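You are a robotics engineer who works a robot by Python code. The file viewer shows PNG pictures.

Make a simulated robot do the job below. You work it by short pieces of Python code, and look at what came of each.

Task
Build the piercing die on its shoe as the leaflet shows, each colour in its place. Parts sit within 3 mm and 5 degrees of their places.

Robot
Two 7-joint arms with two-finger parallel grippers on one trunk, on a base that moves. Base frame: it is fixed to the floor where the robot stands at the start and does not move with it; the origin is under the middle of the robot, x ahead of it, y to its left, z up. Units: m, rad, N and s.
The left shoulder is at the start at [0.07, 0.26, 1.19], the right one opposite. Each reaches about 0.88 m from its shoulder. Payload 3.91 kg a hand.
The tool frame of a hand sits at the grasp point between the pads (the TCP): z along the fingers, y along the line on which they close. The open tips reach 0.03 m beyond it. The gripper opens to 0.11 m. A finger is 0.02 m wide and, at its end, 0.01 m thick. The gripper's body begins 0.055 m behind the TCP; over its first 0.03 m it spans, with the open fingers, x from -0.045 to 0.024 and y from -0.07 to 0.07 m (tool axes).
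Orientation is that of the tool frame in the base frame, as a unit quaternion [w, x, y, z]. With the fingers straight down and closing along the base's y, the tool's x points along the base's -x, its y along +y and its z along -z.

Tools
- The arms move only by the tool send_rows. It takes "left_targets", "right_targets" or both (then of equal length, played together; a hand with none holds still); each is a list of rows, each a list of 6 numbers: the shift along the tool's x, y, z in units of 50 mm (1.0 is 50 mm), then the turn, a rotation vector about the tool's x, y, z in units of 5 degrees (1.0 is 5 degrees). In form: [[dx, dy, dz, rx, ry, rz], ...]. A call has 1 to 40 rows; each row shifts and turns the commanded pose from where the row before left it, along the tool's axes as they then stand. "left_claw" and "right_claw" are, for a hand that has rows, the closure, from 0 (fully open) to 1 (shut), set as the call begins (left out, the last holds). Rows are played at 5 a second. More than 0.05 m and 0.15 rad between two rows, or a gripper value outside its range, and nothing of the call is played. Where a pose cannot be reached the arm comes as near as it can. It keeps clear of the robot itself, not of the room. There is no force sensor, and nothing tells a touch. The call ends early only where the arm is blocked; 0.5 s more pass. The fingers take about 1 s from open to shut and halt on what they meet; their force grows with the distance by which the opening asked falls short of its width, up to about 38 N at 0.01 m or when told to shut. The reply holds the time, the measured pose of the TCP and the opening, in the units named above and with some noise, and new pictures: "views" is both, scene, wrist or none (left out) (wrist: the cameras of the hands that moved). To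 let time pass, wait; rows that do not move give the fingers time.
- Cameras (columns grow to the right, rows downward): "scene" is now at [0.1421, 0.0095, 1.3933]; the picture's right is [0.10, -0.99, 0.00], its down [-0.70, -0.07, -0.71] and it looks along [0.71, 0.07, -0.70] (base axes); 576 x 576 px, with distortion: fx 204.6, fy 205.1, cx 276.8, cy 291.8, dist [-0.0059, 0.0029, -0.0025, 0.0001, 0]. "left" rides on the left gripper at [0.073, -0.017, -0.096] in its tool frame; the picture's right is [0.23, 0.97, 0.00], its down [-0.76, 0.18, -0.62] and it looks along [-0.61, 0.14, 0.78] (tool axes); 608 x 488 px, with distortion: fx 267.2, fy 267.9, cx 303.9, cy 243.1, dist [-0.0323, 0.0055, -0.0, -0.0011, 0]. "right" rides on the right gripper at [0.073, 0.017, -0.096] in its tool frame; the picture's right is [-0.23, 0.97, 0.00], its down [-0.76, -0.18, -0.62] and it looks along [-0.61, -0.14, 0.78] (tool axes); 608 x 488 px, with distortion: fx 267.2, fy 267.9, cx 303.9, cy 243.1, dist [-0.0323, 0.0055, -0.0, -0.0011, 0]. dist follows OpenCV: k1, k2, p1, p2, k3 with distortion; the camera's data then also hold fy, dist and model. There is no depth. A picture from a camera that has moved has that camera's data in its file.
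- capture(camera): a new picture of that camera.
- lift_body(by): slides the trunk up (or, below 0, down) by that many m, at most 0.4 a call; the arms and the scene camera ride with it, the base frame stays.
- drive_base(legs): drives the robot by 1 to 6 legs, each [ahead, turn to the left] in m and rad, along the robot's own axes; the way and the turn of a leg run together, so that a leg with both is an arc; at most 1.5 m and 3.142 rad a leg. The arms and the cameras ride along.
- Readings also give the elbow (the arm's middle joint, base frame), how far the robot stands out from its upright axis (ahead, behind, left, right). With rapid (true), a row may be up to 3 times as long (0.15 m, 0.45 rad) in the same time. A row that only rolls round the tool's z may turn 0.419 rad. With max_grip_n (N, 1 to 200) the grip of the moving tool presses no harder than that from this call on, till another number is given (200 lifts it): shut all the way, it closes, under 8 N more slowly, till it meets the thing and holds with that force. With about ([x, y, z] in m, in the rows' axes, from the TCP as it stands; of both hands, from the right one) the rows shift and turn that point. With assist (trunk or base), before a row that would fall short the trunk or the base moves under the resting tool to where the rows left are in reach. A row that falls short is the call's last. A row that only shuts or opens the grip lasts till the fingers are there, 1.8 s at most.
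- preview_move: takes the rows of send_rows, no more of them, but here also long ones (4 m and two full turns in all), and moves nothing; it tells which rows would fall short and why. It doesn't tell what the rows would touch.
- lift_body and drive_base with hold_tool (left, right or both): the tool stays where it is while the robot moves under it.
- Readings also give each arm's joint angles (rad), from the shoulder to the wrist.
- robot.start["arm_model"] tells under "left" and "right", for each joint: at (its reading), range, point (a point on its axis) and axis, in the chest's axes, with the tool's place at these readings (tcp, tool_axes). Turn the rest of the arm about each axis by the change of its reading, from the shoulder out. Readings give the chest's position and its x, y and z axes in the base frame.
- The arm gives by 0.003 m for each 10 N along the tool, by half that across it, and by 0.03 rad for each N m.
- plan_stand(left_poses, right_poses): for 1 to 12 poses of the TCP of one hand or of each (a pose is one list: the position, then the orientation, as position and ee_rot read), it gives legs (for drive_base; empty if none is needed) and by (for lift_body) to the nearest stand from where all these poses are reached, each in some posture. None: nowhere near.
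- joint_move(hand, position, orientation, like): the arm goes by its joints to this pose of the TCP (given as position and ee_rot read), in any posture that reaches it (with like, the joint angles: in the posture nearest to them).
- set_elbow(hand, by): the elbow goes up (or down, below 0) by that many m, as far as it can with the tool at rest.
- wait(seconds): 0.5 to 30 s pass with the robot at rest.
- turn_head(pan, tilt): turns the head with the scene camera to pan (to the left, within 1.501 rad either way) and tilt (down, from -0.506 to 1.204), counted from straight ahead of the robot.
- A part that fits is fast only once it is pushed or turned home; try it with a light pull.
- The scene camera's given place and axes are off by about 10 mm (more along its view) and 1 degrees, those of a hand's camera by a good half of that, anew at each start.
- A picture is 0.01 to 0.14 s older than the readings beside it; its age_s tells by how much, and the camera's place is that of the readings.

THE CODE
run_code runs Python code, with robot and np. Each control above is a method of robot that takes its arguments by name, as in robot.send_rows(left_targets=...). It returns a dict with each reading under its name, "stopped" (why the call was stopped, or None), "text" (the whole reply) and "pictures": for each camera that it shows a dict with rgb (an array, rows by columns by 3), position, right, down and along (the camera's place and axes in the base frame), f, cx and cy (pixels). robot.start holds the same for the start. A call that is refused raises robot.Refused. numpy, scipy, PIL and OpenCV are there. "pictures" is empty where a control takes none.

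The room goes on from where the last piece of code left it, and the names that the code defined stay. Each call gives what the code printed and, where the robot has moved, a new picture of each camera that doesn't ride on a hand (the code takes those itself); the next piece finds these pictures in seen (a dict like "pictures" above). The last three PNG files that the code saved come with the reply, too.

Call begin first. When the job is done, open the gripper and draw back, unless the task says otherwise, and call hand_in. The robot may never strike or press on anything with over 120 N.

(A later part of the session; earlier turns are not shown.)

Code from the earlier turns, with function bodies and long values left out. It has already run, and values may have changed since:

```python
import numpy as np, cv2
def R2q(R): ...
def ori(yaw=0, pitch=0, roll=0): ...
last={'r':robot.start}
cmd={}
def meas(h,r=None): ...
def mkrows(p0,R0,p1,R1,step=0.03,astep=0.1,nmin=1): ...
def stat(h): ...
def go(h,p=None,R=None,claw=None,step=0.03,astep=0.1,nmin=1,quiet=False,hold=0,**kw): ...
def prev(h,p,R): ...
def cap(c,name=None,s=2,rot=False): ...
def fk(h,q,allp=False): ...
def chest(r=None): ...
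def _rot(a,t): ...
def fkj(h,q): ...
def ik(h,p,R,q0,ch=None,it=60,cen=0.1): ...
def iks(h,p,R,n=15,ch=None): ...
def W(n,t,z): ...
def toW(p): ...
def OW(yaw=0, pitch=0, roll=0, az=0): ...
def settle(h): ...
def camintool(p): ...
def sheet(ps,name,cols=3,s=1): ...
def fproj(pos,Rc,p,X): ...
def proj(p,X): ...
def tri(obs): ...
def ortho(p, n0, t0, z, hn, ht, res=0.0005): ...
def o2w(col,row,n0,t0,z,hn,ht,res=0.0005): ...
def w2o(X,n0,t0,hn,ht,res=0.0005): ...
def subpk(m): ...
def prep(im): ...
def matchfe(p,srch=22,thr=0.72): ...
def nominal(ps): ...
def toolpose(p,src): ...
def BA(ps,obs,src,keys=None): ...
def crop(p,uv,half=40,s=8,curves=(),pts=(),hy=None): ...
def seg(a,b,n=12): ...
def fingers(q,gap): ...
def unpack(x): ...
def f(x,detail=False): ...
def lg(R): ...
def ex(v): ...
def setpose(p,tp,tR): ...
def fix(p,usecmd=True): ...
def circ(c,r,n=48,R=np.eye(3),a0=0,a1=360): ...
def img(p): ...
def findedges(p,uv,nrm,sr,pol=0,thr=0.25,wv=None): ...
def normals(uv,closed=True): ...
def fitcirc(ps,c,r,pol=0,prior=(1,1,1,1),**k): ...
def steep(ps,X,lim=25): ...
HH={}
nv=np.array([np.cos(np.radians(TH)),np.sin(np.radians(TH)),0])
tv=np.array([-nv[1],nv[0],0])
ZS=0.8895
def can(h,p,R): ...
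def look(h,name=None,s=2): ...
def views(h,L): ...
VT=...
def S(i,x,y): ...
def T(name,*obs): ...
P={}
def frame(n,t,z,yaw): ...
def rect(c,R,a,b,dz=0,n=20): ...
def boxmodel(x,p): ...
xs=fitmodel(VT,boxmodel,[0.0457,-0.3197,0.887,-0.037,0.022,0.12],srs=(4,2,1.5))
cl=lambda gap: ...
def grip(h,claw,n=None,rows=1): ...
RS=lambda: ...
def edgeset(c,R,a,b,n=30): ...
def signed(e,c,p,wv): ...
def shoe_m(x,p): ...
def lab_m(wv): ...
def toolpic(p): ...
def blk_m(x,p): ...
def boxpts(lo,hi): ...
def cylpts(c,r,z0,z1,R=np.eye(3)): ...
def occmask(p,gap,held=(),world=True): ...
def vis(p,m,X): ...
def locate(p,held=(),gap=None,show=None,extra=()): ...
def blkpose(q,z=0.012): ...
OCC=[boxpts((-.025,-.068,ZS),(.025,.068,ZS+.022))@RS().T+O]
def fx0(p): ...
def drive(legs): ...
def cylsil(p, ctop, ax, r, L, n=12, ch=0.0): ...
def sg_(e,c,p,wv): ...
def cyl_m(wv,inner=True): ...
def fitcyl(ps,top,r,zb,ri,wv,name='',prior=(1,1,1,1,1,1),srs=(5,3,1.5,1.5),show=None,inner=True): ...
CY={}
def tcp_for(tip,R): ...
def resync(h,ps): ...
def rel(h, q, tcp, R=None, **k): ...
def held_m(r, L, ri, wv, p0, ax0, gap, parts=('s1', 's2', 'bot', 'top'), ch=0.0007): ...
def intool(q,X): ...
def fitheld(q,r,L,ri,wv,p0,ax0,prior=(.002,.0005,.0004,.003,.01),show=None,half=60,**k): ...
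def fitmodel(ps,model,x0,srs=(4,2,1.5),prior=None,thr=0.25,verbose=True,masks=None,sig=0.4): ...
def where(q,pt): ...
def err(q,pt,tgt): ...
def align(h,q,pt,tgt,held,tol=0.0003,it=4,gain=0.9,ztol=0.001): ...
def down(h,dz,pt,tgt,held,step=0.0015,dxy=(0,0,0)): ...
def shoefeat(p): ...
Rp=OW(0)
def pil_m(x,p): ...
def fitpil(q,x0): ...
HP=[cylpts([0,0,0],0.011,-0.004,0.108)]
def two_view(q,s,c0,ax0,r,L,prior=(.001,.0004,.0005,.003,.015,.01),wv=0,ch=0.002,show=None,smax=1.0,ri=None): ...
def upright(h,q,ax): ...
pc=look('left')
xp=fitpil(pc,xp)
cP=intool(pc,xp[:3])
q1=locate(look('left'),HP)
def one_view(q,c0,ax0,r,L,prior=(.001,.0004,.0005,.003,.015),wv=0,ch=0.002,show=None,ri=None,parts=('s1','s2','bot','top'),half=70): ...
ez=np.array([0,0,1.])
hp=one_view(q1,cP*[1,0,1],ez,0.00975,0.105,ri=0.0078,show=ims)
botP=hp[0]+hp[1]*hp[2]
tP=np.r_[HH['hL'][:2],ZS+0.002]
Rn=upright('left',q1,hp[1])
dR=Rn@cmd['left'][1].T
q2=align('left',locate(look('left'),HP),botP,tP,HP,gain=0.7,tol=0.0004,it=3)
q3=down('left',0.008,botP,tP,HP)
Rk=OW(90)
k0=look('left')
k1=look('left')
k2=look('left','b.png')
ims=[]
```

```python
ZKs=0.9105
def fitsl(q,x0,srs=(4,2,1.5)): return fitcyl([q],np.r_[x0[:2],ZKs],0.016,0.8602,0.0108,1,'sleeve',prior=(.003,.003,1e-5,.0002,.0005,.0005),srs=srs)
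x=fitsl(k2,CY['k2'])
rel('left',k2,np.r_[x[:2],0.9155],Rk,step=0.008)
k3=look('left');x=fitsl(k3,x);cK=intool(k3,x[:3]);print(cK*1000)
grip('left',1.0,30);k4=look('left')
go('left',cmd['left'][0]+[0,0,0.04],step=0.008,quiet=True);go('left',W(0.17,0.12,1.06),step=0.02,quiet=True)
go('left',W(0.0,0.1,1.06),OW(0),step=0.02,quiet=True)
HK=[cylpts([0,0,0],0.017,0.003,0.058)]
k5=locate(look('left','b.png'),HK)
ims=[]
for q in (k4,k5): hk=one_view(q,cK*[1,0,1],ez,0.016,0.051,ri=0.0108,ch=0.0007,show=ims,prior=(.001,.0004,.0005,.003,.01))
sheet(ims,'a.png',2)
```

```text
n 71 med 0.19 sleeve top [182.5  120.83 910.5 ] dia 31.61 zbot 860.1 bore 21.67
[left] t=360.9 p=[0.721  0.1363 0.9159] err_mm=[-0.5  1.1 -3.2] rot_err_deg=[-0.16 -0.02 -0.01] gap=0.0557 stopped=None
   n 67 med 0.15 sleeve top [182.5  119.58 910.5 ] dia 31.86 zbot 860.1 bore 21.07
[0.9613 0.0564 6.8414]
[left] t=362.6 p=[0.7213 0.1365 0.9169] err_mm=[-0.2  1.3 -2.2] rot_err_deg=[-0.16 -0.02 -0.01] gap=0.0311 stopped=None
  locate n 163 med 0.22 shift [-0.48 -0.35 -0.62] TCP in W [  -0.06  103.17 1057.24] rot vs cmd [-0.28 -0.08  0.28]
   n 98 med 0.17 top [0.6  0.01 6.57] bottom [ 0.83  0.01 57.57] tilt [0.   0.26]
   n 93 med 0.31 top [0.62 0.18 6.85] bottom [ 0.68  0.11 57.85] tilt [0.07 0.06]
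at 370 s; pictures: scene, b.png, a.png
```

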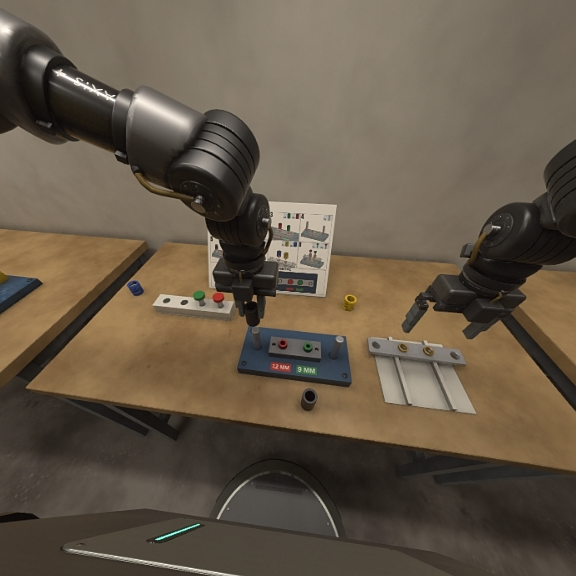

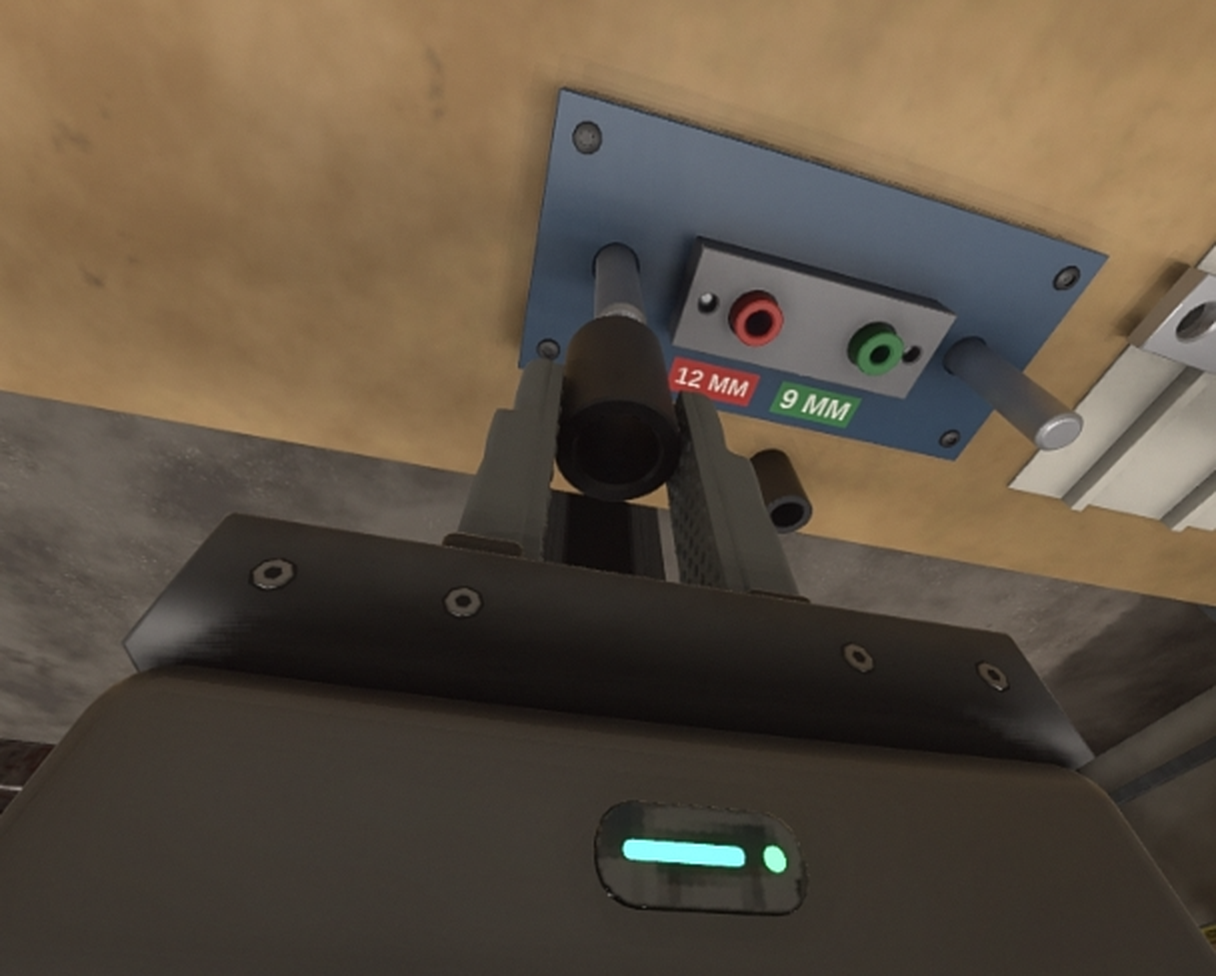

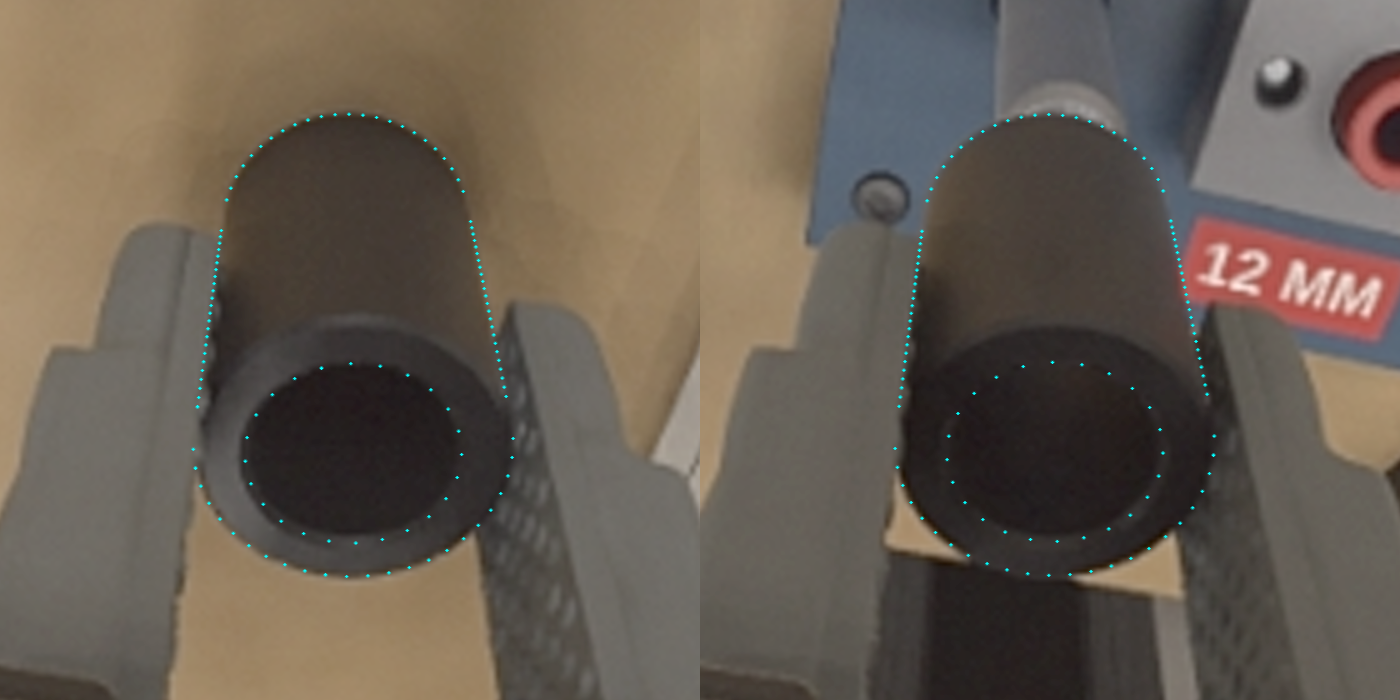

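```python
VP=[locate(p,HK) for p in views('left',[(-0.045,0.1,1.05,0),(-0.01,0.02,1.06,0)])]
def lean_m(base):
    def m(x,p):
        top=x[:3];ax=base-top;L=np.linalg.norm(ax);ax=ax/L
        S_=cylsil(p,top,ax,0.00975,L*x[3] if 0 else L,20,0.002)
        return [(S_['s1'],False,0),(S_['s2'],False,0),(circ(top,0.0078,32),True,0)]
    return m
PT={};ims=[]
for k in ('hL','hR'):
    base=np.r_[HH[k][:2],0.877];ps=VP+([k5] if k=='hR' else [])
    ps=[p for p in ps if 20<proj(p,np.r_[base[:2],0.969])[0]<590]
    m=lean_m(np.r_[HH[k][:2],0.893])
    PT[k]=fitmodel(ps,m,np.r_[HH[k][:2],0.9687],srs=(3,2,1.2),prior=(.003,.003,.001));print(k,toW(PT[k])*1000)
    ims+=[crop(p,proj(p,PT[k]),50,4,[i[0] for i in m(PT[k],p)]) for p in ps]
sheet(ims,'a.png',4)
```

```text
locate n 236 med 0.15 shift [-0.05  0.26 -0.76] TCP in W [ -44.51  102.12 1048.14] rot vs cmd [-0.11 -0.03 -0.1 ]
  locate n 176 med 0.14 shift [-0.39 -0.55 -0.6 ] TCP in W [ -11.09   24.03 1058.8 ] rot vs cmd [-0.21  0.01 -0.11]
   n 124 med 0.25 hL [ -0.4277  99.3881 968.6575]
   n 142 med 0.24 hR [  0.1552 -99.6035 969.9855]
at 374 s; pictures: scene, a.png
```

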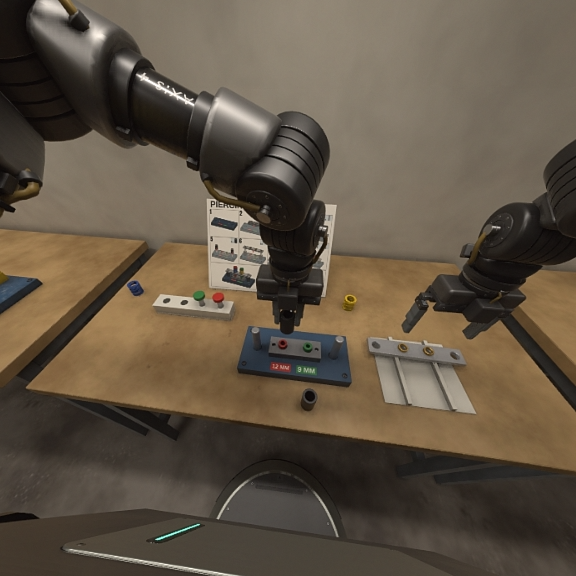

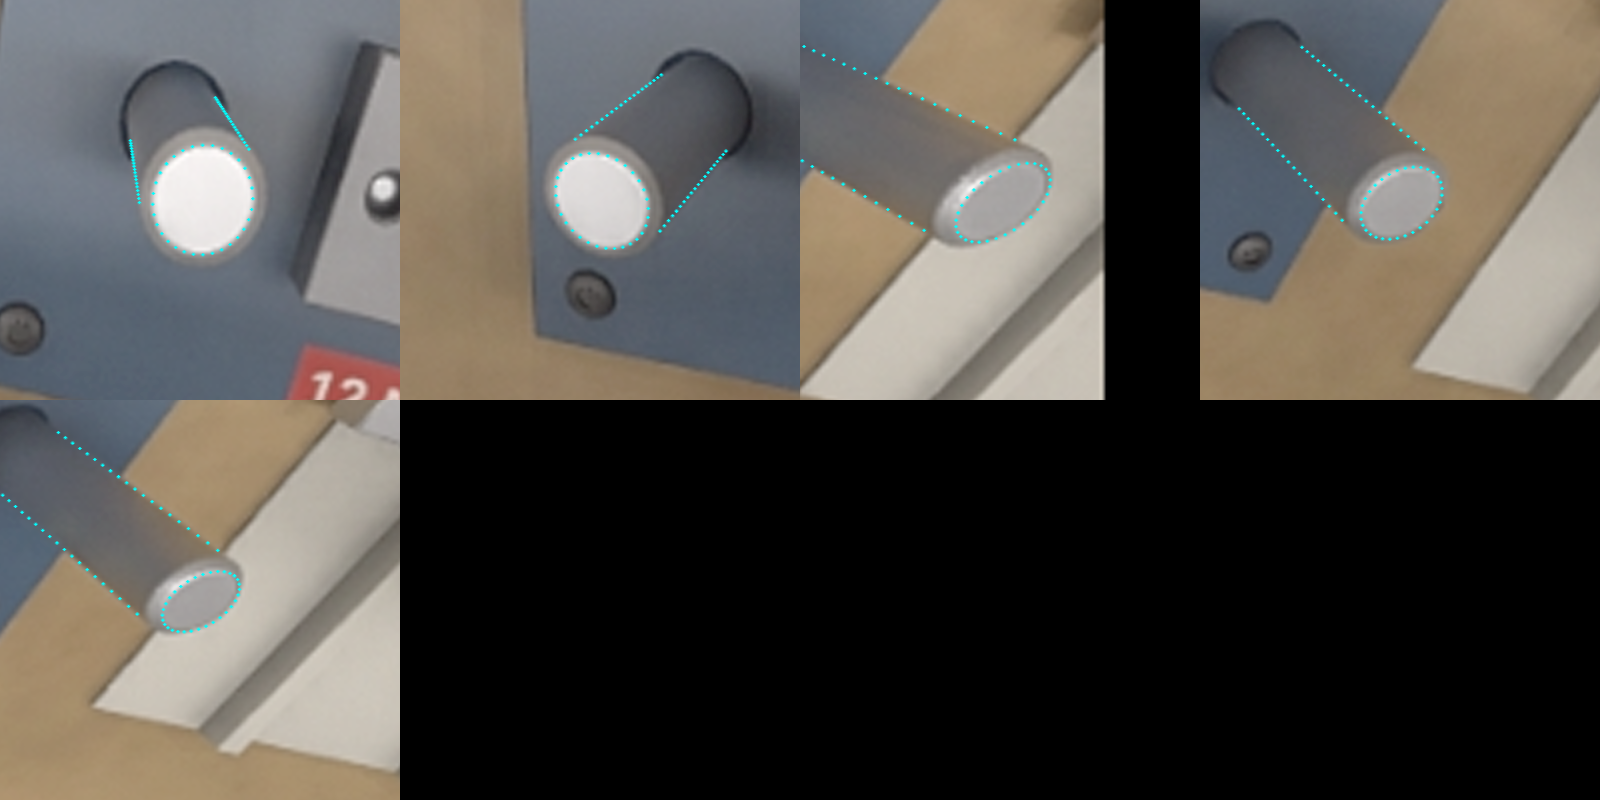

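```python
botK=np.array([0.0007,0.0001,0.0577]);Rp=OW(0)
tK=np.r_[(PT['hL'][:2]+HH['hL'][:2])/2,0.972]
rel('left',VP[-1],tK+[0,0,0.02]-Rp@botK,Rp,step=0.02,quiet=True)
go('left',cmd['left'][0]-[0,0,0.015],step=0.008,quiet=True)
q2=locate(look('left'),HK);Rn=upright('left',q2,ez);go('left',None,Rn,quiet=True)
q2=align('left',locate(look('left'),HK),botK,tK,HK,gain=0.7,tol=0.0004,it=3)
q3=down('left',0.010,botK,tK,HK)
q4=down('left',0.015,botK,tK,HK,step=0.002)
ims=[]
for q in (q2,q3,q4): one_view(q,hk[0],hk[1],0.016,0.051,ch=0.0007,show=ims,prior=(.001,.0004,.001,.003,.01),half=90)
sheet(ims,'a.png',3,0.8)
```

```text
locate n 151 med 0.24 shift [ 0.65 -0.32  0.08] TCP in W [  -0.24   98.41 1032.96] rot vs cmd [-0.25  0.02 -0.08]
   lean deg [ 0.25 -0.02  0.  ]
  locate n 151 med 0.25 shift [ 0.48 -0.37  0.1 ] TCP in W [  -0.4    98.4  1033.07] rot vs cmd [-0.5  -0.01 -0.09]
   err n,t,z [-0.45  1.47 -3.37]
  locate n 142 med 0.23 shift [-0.47 -1.09  0.4 ] TCP in W [  -0.12   99.28 1029.45] rot vs cmd [-0.47 -0.02 -0.1 ]
   err n,t,z [-0.76  0.56  0.25]
  locate n 150 med 0.24 shift [-0.38  0.46 -0.51] TCP in W [  -0.84   98.81 1031.17] rot vs cmd [-0.33 -0.   -0.11]
   err n,t,z [-0.06  0.9  -1.47]
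  locate n 150 med 0.27 shift [ 0.04  0.76 -0.63] TCP in W [  -0.83   99.57 1029.6 ] rot vs cmd [-0.25 -0.02 -0.08]
   final err n,t,z [-0.1   0.06  0.1 ]
  locate n 137 med 0.24 shift [ 0.61 -0.03 -0.24] TCP in W [  -0.31   98.99 1020.22] rot vs cmd [-0.33  0.03 -0.09]
   part n,t off [ 0.56 -0.7 ] z 962.52 lag z -1.09 gap 0.0311
  locate n 139 med 0.32 shift [-0.16  0.31 -0.62] TCP in W [  -0.15   99.11 1003.91] rot vs cmd [-0.33  0.03 -0.11]
   part n,t off [ 0.71 -0.58] z 946.21 lag z -2.4 gap 0.0311
   n 84 med 0.18 top [0.5  0.22 6.74] bottom [ 0.82  0.12 57.74] tilt [0.04 0.3 ]
   n 84 med 0.17 top [0.47 0.22 6.8 ] bottom [ 0.81  0.14 57.8 ] tilt [0.03 0.32]
   n 82 med 0.17 top [0.48 0.24 6.78] bottom [ 0.83  0.19 57.78] tilt [-0.01  0.33]
at 385 s; pictures: scene, a.png
```

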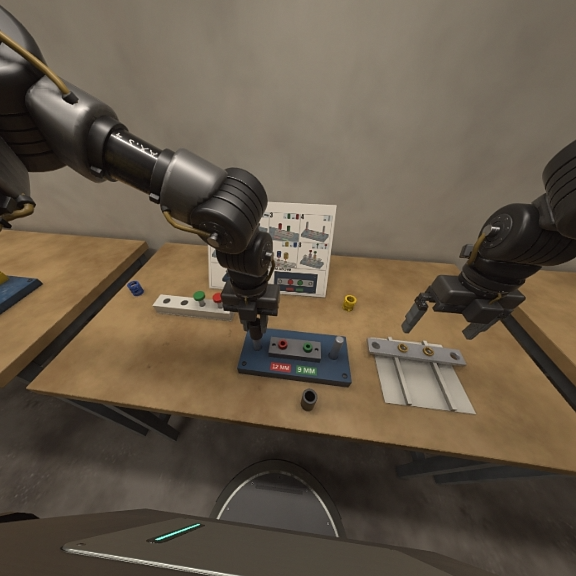

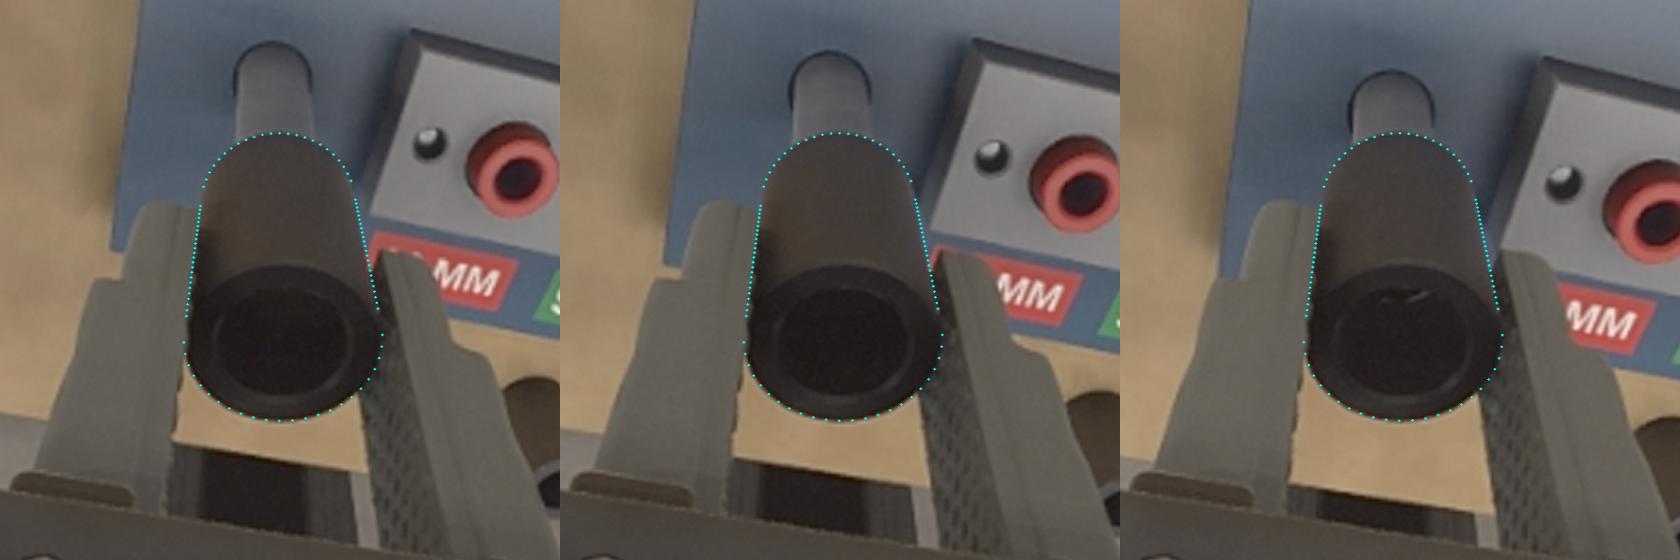

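```python
q5=down('left',0.028,botK,tK,HK,step=0.003,dxy=-0.0004*nv+0.0004*tv)
q6=down('left',0.025,botK,tK,HK,step=0.003)
q7=down('left',where(q6,botK)[2]-ZS+0.002,botK,tK,HK)
grip('left',cl(0.046));q8=look('left')
go('left',cmd['left'][0]+[0,0,0.09],step=0.012,quiet=True)
OCC.append(cylpts(np.r_[HH['hL'][:2],0],0.017,ZS,0.942))
q9=locate(look('left'))
sheet([crop(q,(304,190),90,3) for q in (q6,q7,q8,q9)],'a.png',4,0.8)
for hh in ('left','right'):
  for z in (0.915,1.05):
    q_,e=ik(hh,np.r_[CY['k1'][:2],z],OW(0),last['r'][hh+'_joint angles']);print(hh,z,q_.round(2),e)
```

```text
locate n 115 med 0.26 shift [0.35 0.25 0.06] TCP in W [ -1.31  99.05 976.67] rot vs cmd [-0.34 -0.01 -0.08]
   part n,t off [-0.41 -0.67] z 918.97 lag z -1.64 gap 0.0311
  locate n 93 med 0.18 shift [-0.    0.39 -0.59] TCP in W [ -0.04  99.39 951.15] rot vs cmd [-0.32  0.07 -0.1 ]
   part n,t off [ 0.8  -0.28] z 893.45 lag z -2.16 gap 0.0311
  locate n 92 med 0.26 shift [-0.08 -0.09  0.15] TCP in W [ -0.35  99.41 947.2 ] rot vs cmd [-0.16 -0.01 -0.1 ]
   part n,t off [ 0.61 -0.13] z 889.5 lag z -0.16 gap 0.0311
[left] t=392.8 p=[0.5538 0.0635 0.9459] err_mm=[ 0.7  3.  -1.5] rot_err_deg=[-0.24 -0.09 -0.13] gap=0.0463 stopped=None
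  locate n 163 med 0.21 shift [-0.27 -0.58 -0.81] TCP in W [  -1.45   98.66 1034.87] rot vs cmd [-0.15 -0.01 -0.11]
left 0.915 [ 1.88 -0.24 -1.9   2.06 -1.08  0.08  0.67] 1.9675159943996247e-16
left 1.05 [ 2.23 -0.15 -1.75  2.09 -1.    0.43  0.7 ] 3.1798006553922506e-16
right 0.915 [ 1.89 -0.04 -1.98  2.31 -1.05 -0.03  0.74] 1.3092278833360675e-16
right 1.05 [ 2.23  0.08 -1.78  2.34 -0.99  0.37  0.76] 1.4752290795525882e-16
at 396 s; pictures: scene, a.png
```

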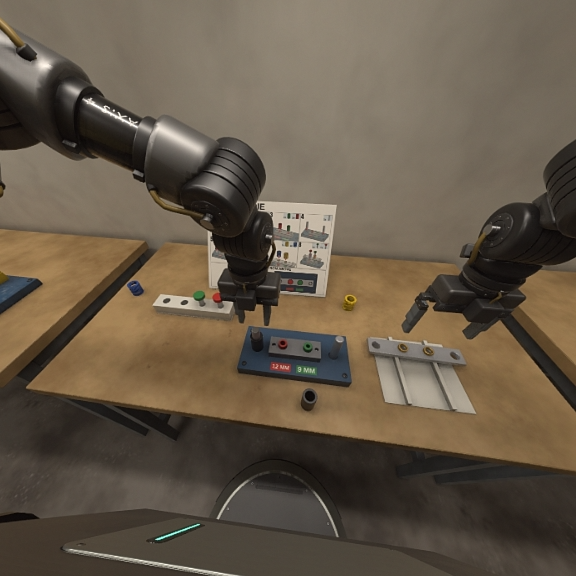

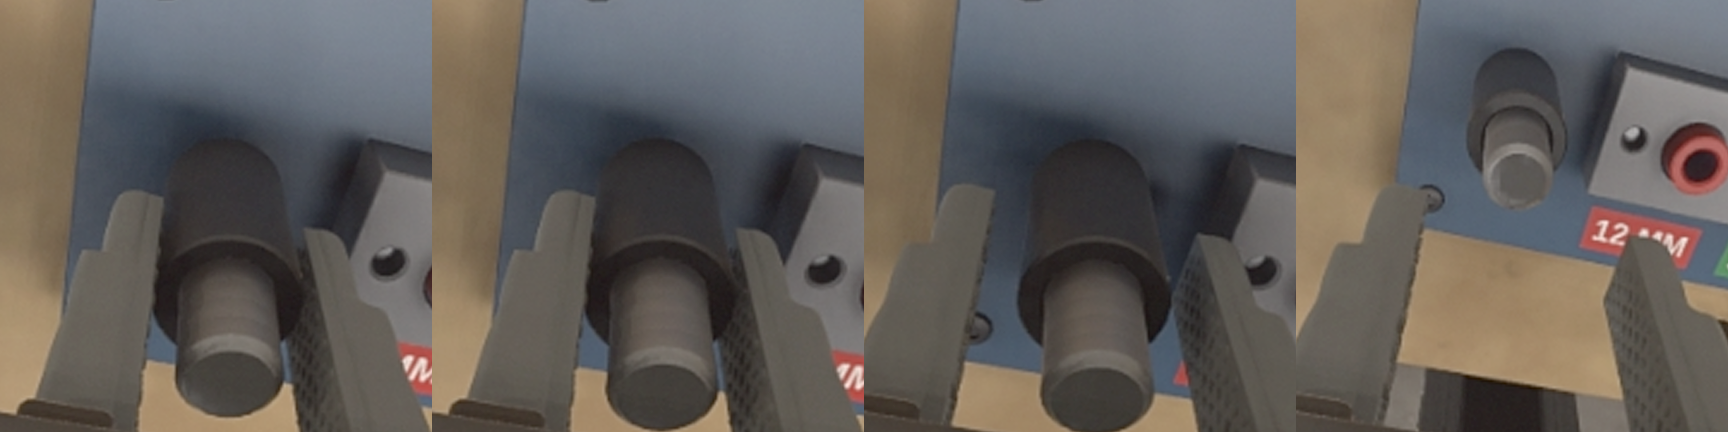

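```python
go('left',W(0.03,0.33,1.07),OW(0),quiet=True)
grip('right',cl(0.056))
go('right',W(-0.02,-0.06,1.06),OW(0),quiet=True)
if can('right',np.r_[CY['k1'][:2],1.03],OW(0)):
    go('right',np.r_[CY['k1'][:2],1.03],OW(0),step=0.02)
    go('right',np.r_[CY['k1'][:2],0.96],step=0.012);k2=look('right','b.png')
    x=fitsl(k2,CY['k1']);print(last['r']['right_joint angles'])
```

```text
[right] t=400.3 p=[ 0.6713 -0.2984  1.0607] err_mm=[2.  0.8 0.7] rot_err_deg=[-0.28  0.3   0.21] gap=0.0556 stopped=None
[right] t=404.0 p=[ 0.4881 -0.1062  1.0299] err_mm=[ 1.2 -1.6 -0.1] rot_err_deg=[0.  0.  0.1] gap=0.0556 stopped=None
[right] t=405.6 p=[ 0.4864 -0.1045  0.9582] err_mm=[-0.5  0.1 -1.8] rot_err_deg=[-0.04  0.23  0.32] gap=0.0556 stopped=None
   n 61 med 0.15 sleeve top [-115.43  -38.63  910.5 ] dia 31.81 zbot 860.2 bore 21.32
[2.005, -0.005, -1.902, 2.344, -1.035, 0.094, 0.759]
at 406 s; pictures: scene, b.png
```

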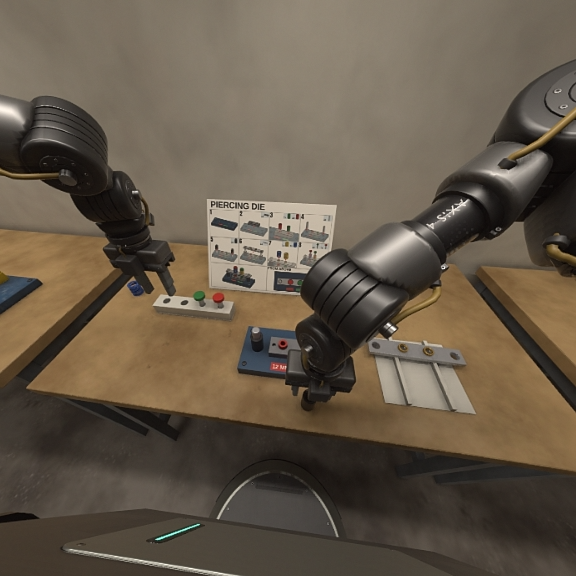

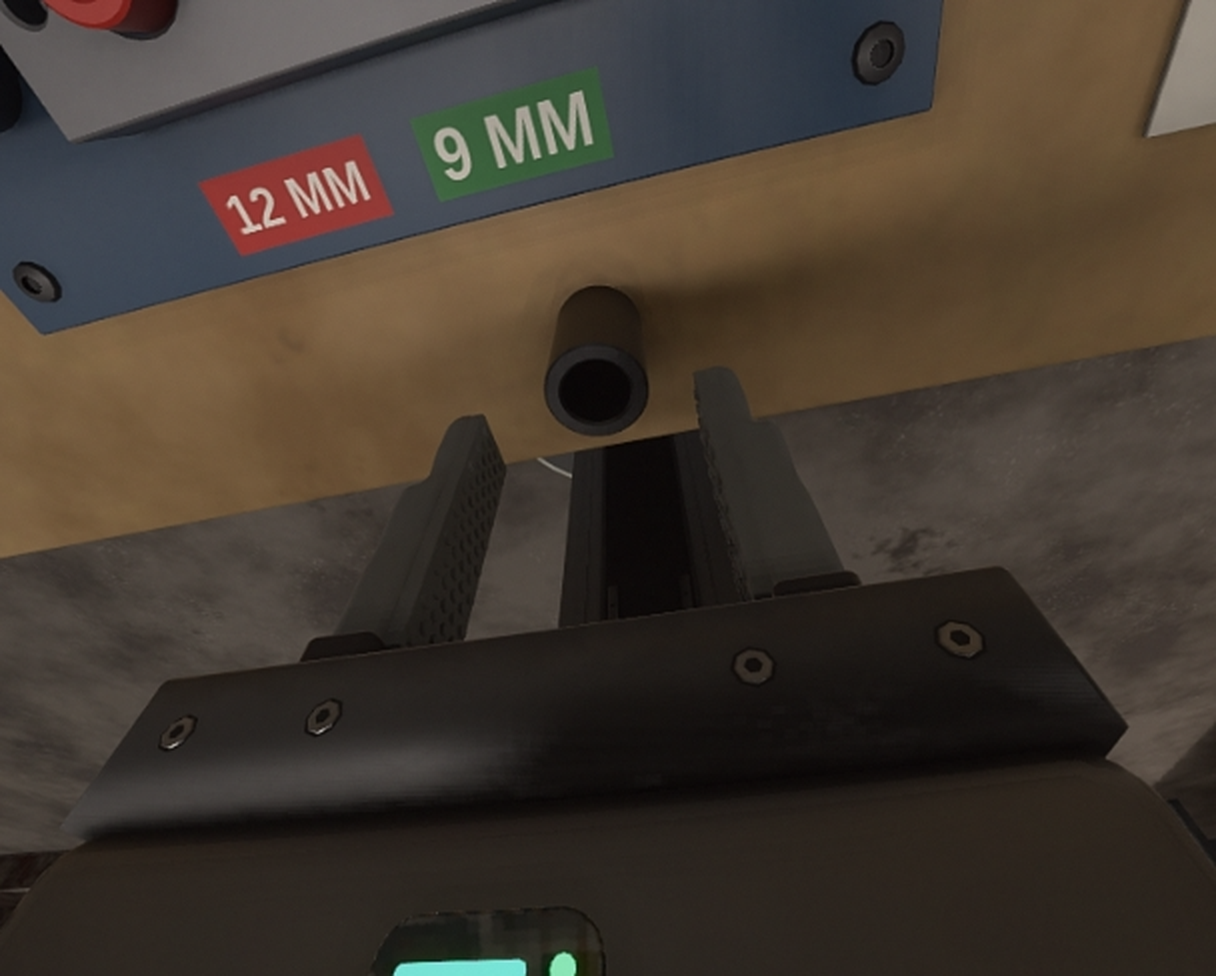

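```python
rel('right',k2,np.r_[x[:2],0.917],OW(0),step=0.008)
k3=locate(look('right'),HK);x=fitsl(k3,x);cK=intool(k3,x[:3]);print(cK*1000)
grip('right',1.0,30);k4=look('right')
go('right',cmd['right'][0]+[0,0,0.04],step=0.008,quiet=True);go('right',cmd['right'][0]+[0,0,0.095],step=0.02,quiet=True)
go('right',W(-0.03,-0.05,1.052),step=0.02,quiet=True)
tK=np.r_[(PT['hR'][:2]+HH['hR'][:2])/2,0.972]
go('right',np.r_[tK[:2],1.052],step=0.02,quiet=True);go('right',np.r_[tK[:2],1.036],step=0.008,quiet=True)
k5=locate(look('right'),HK)
ims=[]
for q in (k4,k5): hk=one_view(q,cK*[1,0,1],ez,0.016,0.051,ch=0.0007,show=ims,prior=(.001,.0004,.0005,.003,.01))
botK=hk[0]+hk[1]*0.051
q2=align('right',k5,botK,tK,HK,gain=0.7,tol=0.0004,it=3)
q3=down('right',0.010,botK,tK,HK)
one_view(q3,hk[0],hk[1],0.016,0.051,ch=0.0007,show=ims,prior=(.001,.0004,.001,.003,.01))
sheet(ims,'a.png',3,0.8)
```

```text
[right] t=407.7 p=[ 0.4858 -0.1057  0.9155] err_mm=[-0.6 -1.  -1.8] rot_err_deg=[-0.04  0.23  0.32] gap=0.0556 stopped=None
  locate n 130 med 0.22 shift [0.49 0.92 0.09] TCP in W [-114.31  -38.91  916.62] rot vs cmd [-0.    0.07  0.14]
   n 57 med 0.25 sleeve top [-114.52  -39.05  910.5 ] dia 31.65 zbot 860.1 bore 21.45
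[-0.205   0.1465  6.1198]
[right] t=409.4 p=[ 0.4856 -0.1055  0.9156] err_mm=[-0.8 -0.8 -1.7] rot_err_deg=[-0.04  0.23  0.32] gap=0.0314 stopped=None
  locate n 153 med 0.16 shift [-0.32 -0.   -0.23] TCP in W [   0.62  -99.82 1035.6 ] rot vs cmd [-0.07  0.09  0.11]
   n 89 med 0.19 top [-0.32 -0.32  5.97] bottom [-0.03 -0.26 56.97] tilt [-0.07  0.33]
   n 82 med 0.21 top [-0.27 -0.29  6.08] bottom [-0.05 -0.25 57.08] tilt [-0.05  0.25]
   err n,t,z [-0.36 -0.1  -6.53]
  locate n 147 med 0.15 shift [-0.58  0.29 -0.23] TCP in W [  -0.02  -99.95 1028.71] rot vs cmd [-0.06  0.09  0.13]
   err n,t,z [0.27 0.02 0.36]
  locate n 143 med 0.2 shift [-0.31  0.32 -0.08] TCP in W [  -0.19  -99.95 1018.76] rot vs cmd [-0.04  0.06  0.15]
   part n,t off [-0.4  -0.02] z 961.68 lag z -0.72 gap 0.0314
   n 87 med 0.21 top [-0.49 -0.4   6.11] bottom [-0.02 -0.3  57.11] tilt [-0.06  0.28]
at 421 s; pictures: scene, a.png
```

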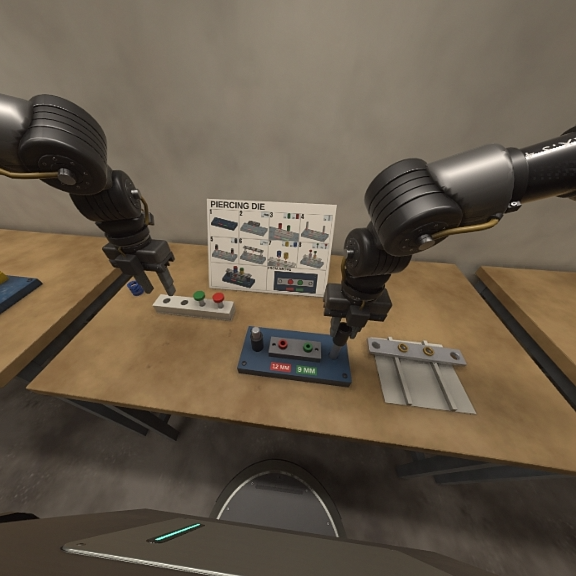

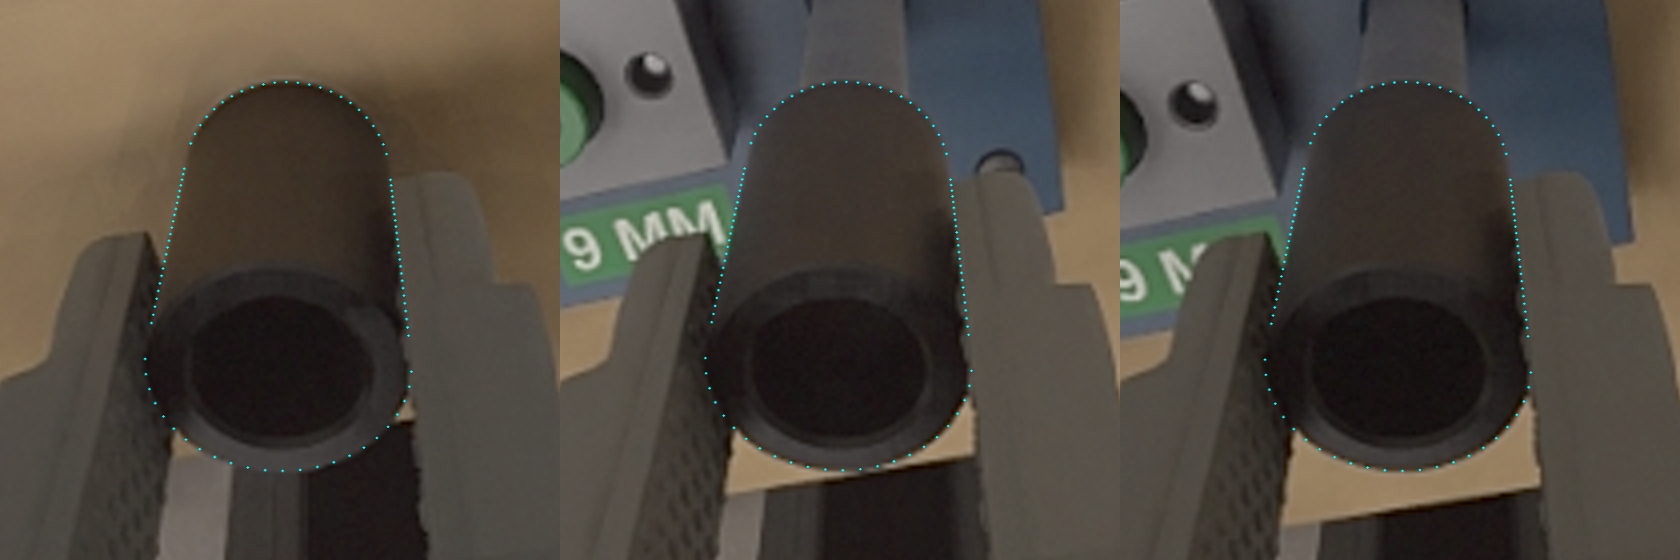

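```python
q4=down('right',0.02,botK,tK,HK,step=0.002)
q5=down('right',0.025,botK,tK,HK,step=0.003)
q6=down('right',0.023,botK,tK,HK,step=0.003)
q7=down('right',where(q6,botK)[2]-ZS+0.002,botK,tK,HK)
grip('right',cl(0.046))
go('right',cmd['right'][0]+[0,0,0.09],step=0.012,quiet=True)
OCC.append(cylpts(np.r_[HH['hR'][:2],0],0.017,ZS,0.942))
grip('right',cl(0.07))
VP=[locate(p) for p in views('right',[(-0.04,-0.09,1.05,0),(-0.04,0.0,1.08,0),(-0.04,0.04,1.07,0)])]
ims=[]
for k in ('hL','hR'):
    ps=[p for p in VP if 20<proj(p,np.r_[HH[k][:2],0.969])[0]<590]
    m=lambda x,p:[(circ(x,0.0078,32),True,0),(circ(x-[0,0,0.002],0.00975,32),True,0)]
    PT[k]=fitmodel(ps,m,np.r_[HH[k][:2],0.969],srs=(2,1.5,1.2),prior=(.003,.003,.001));print(k,toW(PT[k])*1000)
    ims+=[crop(p,proj(p,PT[k]-[0,0,0.02]),50,4,[i[0] for i in m(PT[k],p)]+[circ(np.r_[HH[k][:2],ZS+0.051],0.016)]) for p in ps]
sheet(ims,'a.png',3)
ys=90+np.degrees(xs[3])
go('right',W(0.03,-0.25,1.06),OW(60),quiet=True)
go('right',W(xs[0],xs[1],1.0),OW(ys),quiet=True)
go('right',W(xs[0],xs[1],0.945),step=0.012);G=look('right','b.png')
```

```text
locate n 132 med 0.16 shift [-0.16 -0.16 -0.2 ] TCP in W [  -0.65 -100.13  998.72] rot vs cmd [-0.06  0.09  0.14]
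   part n,t off [-0.9 -0.2] z 941.65 lag z -0.75 gap 0.0314
  locate n 103 med 0.18 shift [0.03 0.95 0.11] TCP in W [  0.54 -99.89 974.4 ] rot vs cmd [-0.1   0.14  0.13]
   part n,t off [0.22 0.02] z 917.32 lag z -0.08 gap 0.0314
  locate n 95 med 0.2 shift [-0.03 -0.05 -0.72] TCP in W [  -0.39 -100.06  950.73] rot vs cmd [-0.05  0.08  0.13]
   part n,t off [-0.63 -0.13] z 893.66 lag z -0.74 gap 0.0314
  locate n 94 med 0.18 shift [0.29 0.13 0.07] TCP in W [  0.24 -99.84 946.45] rot vs cmd [-0.04  0.07  0.12]
   part n,t off [0.01 0.1 ] z 889.37 lag z 1.13 gap 0.0314
[right] t=431.3 p=[ 0.6159 -0.1276  0.9448] err_mm=[ 1.6 -0.  -0.5] rot_err_deg=[-0.02  0.11  0.32] gap=0.0456 stopped=None
[right] t=434.0 p=[ 0.6148 -0.1276  1.0341] err_mm=[ 0.5 -0.  -1.2] rot_err_deg=[-0.02  0.11  0.32] gap=0.0697 stopped=None
  locate n 241 med 0.12 shift [-0.25 -0.34 -0.44] TCP in W [ -39.4   -90.04 1049.02] rot vs cmd [-0.06  0.07  0.09]
  locate n 215 med 0.08 shift [-0.52  0.02 -0.53] TCP in W [ -40.31    0.87 1079.28] rot vs cmd [-0.02  0.07  0.09]
  locate n 213 med 0.1 shift [ 0.35 -0.07 -0.68] TCP in W [ -38.92   39.43 1068.4 ] rot vs cmd [-0.03  0.07  0.1 ]
   n 157 med 0.18 hL [  0.0819  99.3489 969.2248]
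   n 159 med 0.25 hR [ -0.1437 -99.9039 968.9102]
[right] t=444.3 p=[ 0.7249 -0.3241  0.9448] err_mm=[ 0.3 -1.  -0.2] rot_err_deg=[-0.07 -0.09  0.15] gap=0.0697 stopped=None
at 445 s; pictures: scene, a.png, b.png
```

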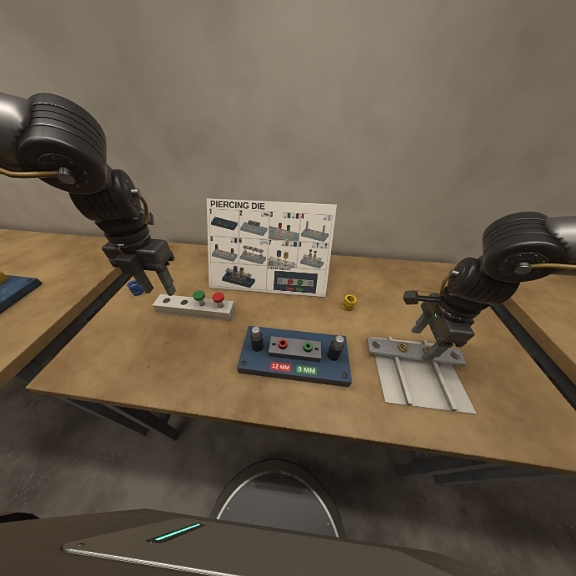

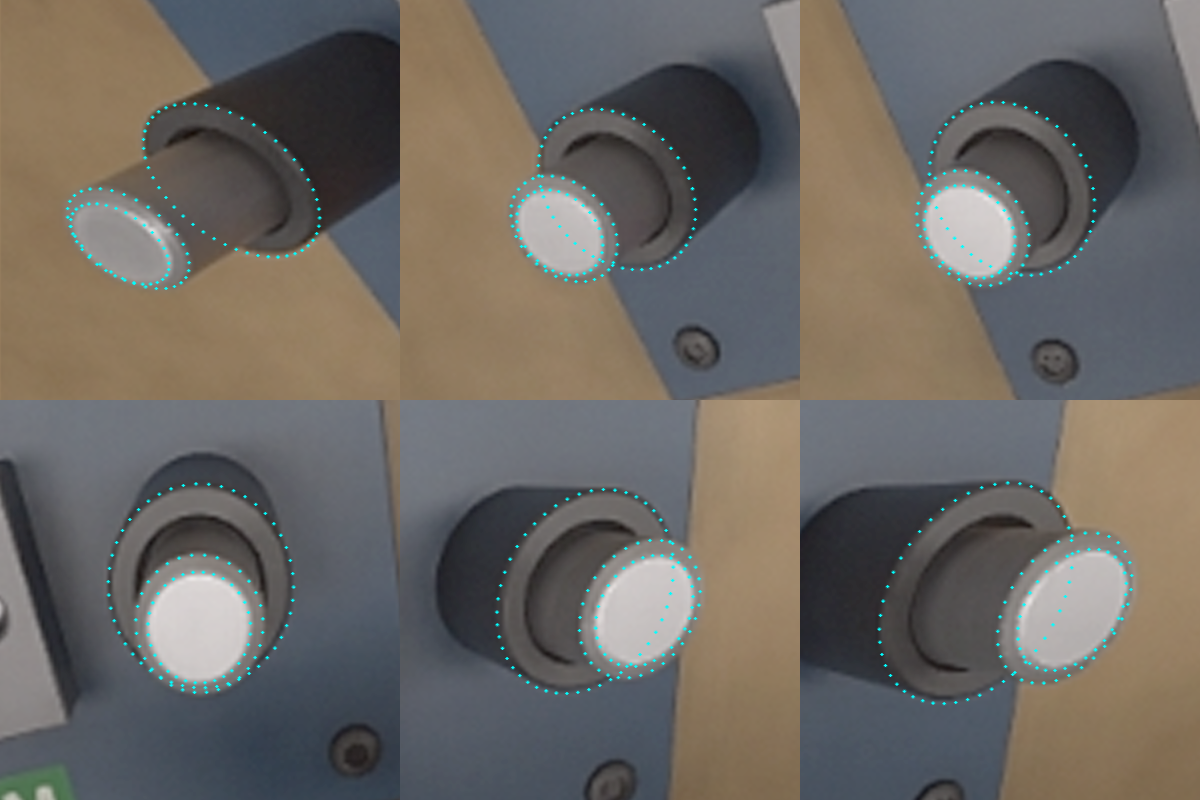

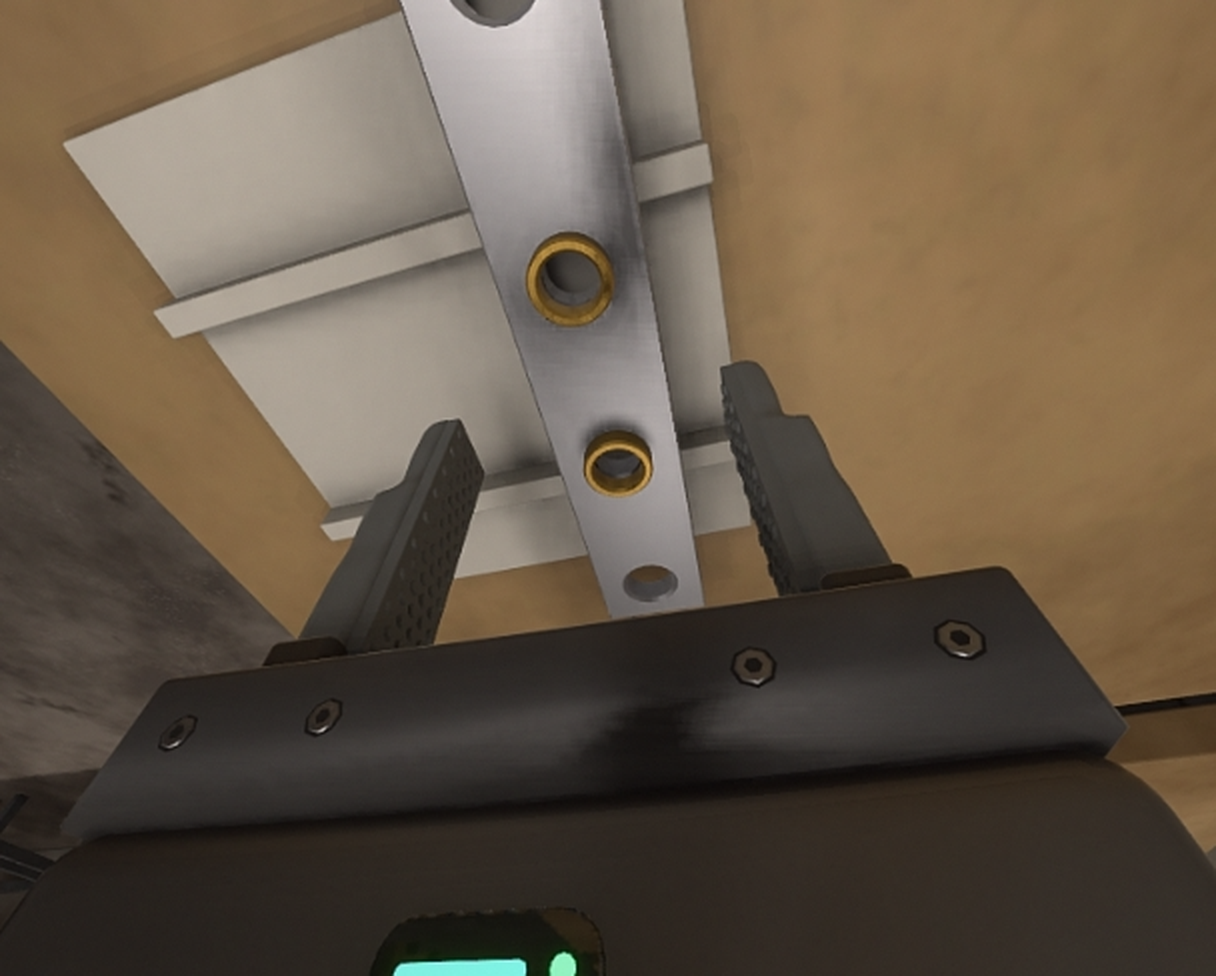

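```python
VS=[VT[0],VT[5]]+views('right',[(xs[0],xs[1]-0.035,0.96,ys),(xs[0],xs[1]-0.10,0.96,ys)])
c,R=frame(*xs[:4])
ims=[]
for p,s_ in ((VS[2],1),(VS[3],-1),(VT[0],1),(VT[0],-1)):
    b=c+R@[0,s_*0.032,0];w=toW(b)
    ims.append(cv2.resize(ortho(p,w[0],w[1],0.886,0.02,0.02,0.0001),(480,480)))
sheet(ims,'a.png',4)
```

```text
at 448 s; pictures: scene, a.png
```

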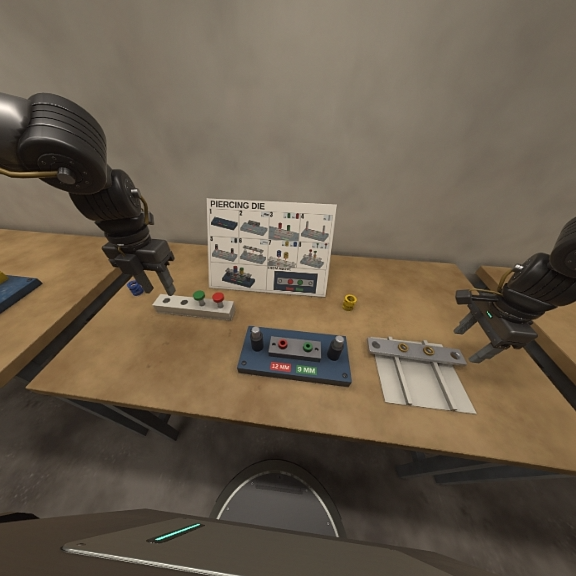

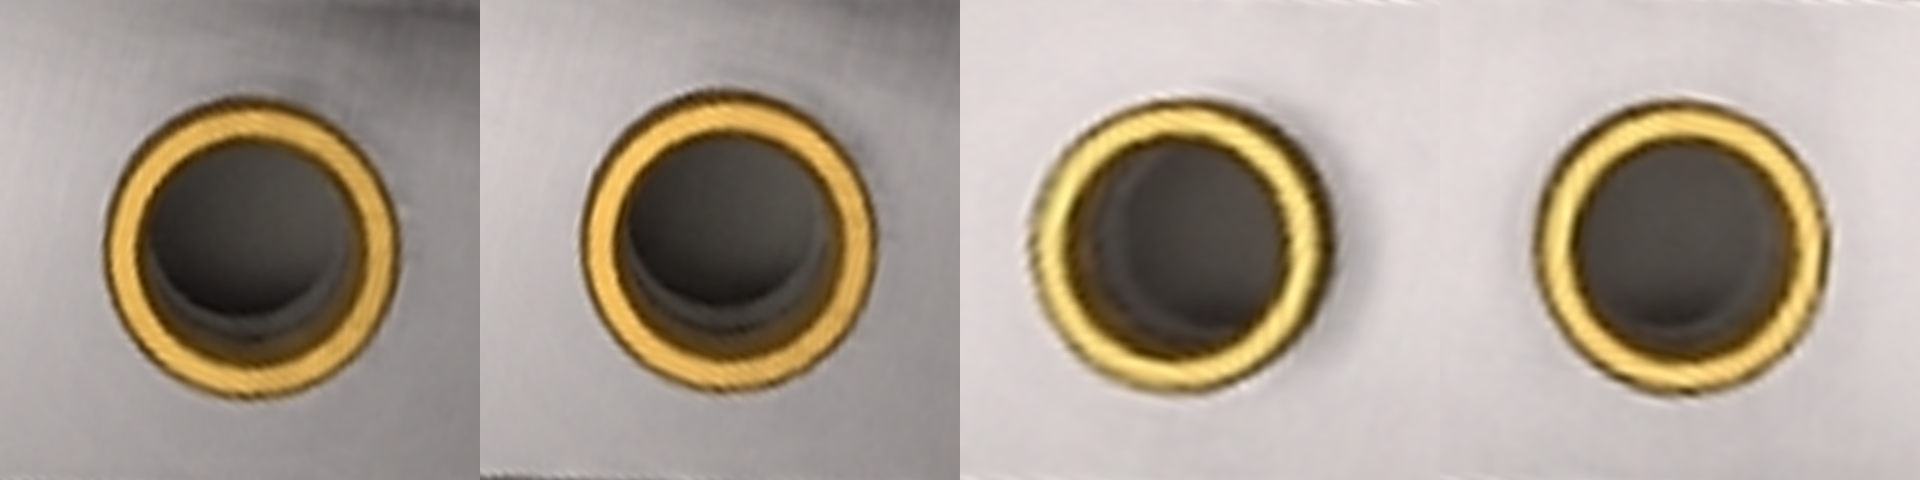

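```python
WB=[-1,-.3,1.3]
def plate_items(c,R,hb,ro,p,ends=False):
    E=rect(c,R,0.0212,0.119,0,40)
    out=[(E[0],False,0),(E[2],False,0)]
    for s_ in (1,-1):
        b=c+R@[0,s_*0.032,hb]
        S_=cylsil(p,b,-R[:,2],ro,hb,14,0.0007)
        out+=[sg_(S_[k],b,p,WB) for k in('top','bot')]
        if ends: out.append((circ(c+R@[0,s_*0.0997,0],0.0117,32,R),True,0))
    return out
go('right',W(xs[0],xs[1],0.945),OW(ys),quiet=True);G=look('right')
xq=fitmodel(VS+[G,VT[4]],lambda x,p:plate_items(*frame(*x[:4]),x[4],x[5],p,True),np.r_[xs[:4],0.008,0.012],srs=(3,2,1.2));print(xq*1000)
hb,ro=xq[4:]
xq2=fitmodel([G],lambda x,p:plate_items(*frame(x[0],x[1],xq[2],x[2]),hb,ro,p,True),xq[[0,1,3]],srs=(3,2,1.2));print(xq2*1000)
rel('right',G,W(xq2[0],xq2[1],0.899),OW(90+np.degrees(xq2[2])),step=0.008)
G0=look('right');grip('right',1.0,38);G1=look('right')
go('right',cmd['right'][0]+[0,0,0.04],step=0.006);G2=look('right')
RT=np.array([[0,1,0],[1,0,0],[0,0,-1.]])
def platepose(q,z0=0.0125,show=None):
    m=lambda x,p:plate_items(x[:3],ex([0,x[3],x[4]])@RT,hb,ro,p)
    t=toolpic(q);x=fitmodel([t],m,[0,0,z0,0,0],srs=(3,2,1.2),prior=(.002,.001,.0006,.01,.01),masks=[occmask(t,0.044,(),False)])
    print('plate in hand',(x[:3]*1000).round(2),np.degrees(x[3:]).round(2))
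    if show is not None: show.append(crop(t,(290,150),110,3,[i[0] for i in m(x,t)],hy=150))
    return x
ims=[]
for q in (G0,G1,G2): xpl=platepose(q,show=ims)
sheet(ims,'a.png',3)
```

```text
n 805 med 0.33 [  45.527  -319.8348  886.5419  -35.4005    8.5422   11.4695]
   n 156 med 0.19 [  45.4272 -319.6943  -35.7579]
[right] t=451.4 p=[ 0.7262 -0.3228  0.8992] err_mm=[ 1.5  1.  -0.1] rot_err_deg=[-0.09  0.07  0.25] gap=0.0697 stopped=None
[right] t=453.0 p=[ 0.7262 -0.3231  0.8989] err_mm=[ 1.5  0.7 -0.4] rot_err_deg=[-0.09  0.07 -0.16] gap=0.0437 stopped=None
[right] t=456.0 p=[ 0.7254 -0.3229  0.9393] err_mm=[ 0.7  0.9 -0. ] rot_err_deg=[-0.11  0.23 -0.16] gap=0.0437 stopped=None
   n 73 med 0.19 plate in hand [ 0.3  -1.2  12.35] [0.29 0.37]
   n 71 med 0.2 plate in hand [ 0.17 -0.17 12.37] [ 0.02 -0.02]
   n 75 med 0.18 plate in hand [ 0.45 -0.08 11.84] [ 0.51 -0.12]
at 457 s; pictures: scene, a.png
```

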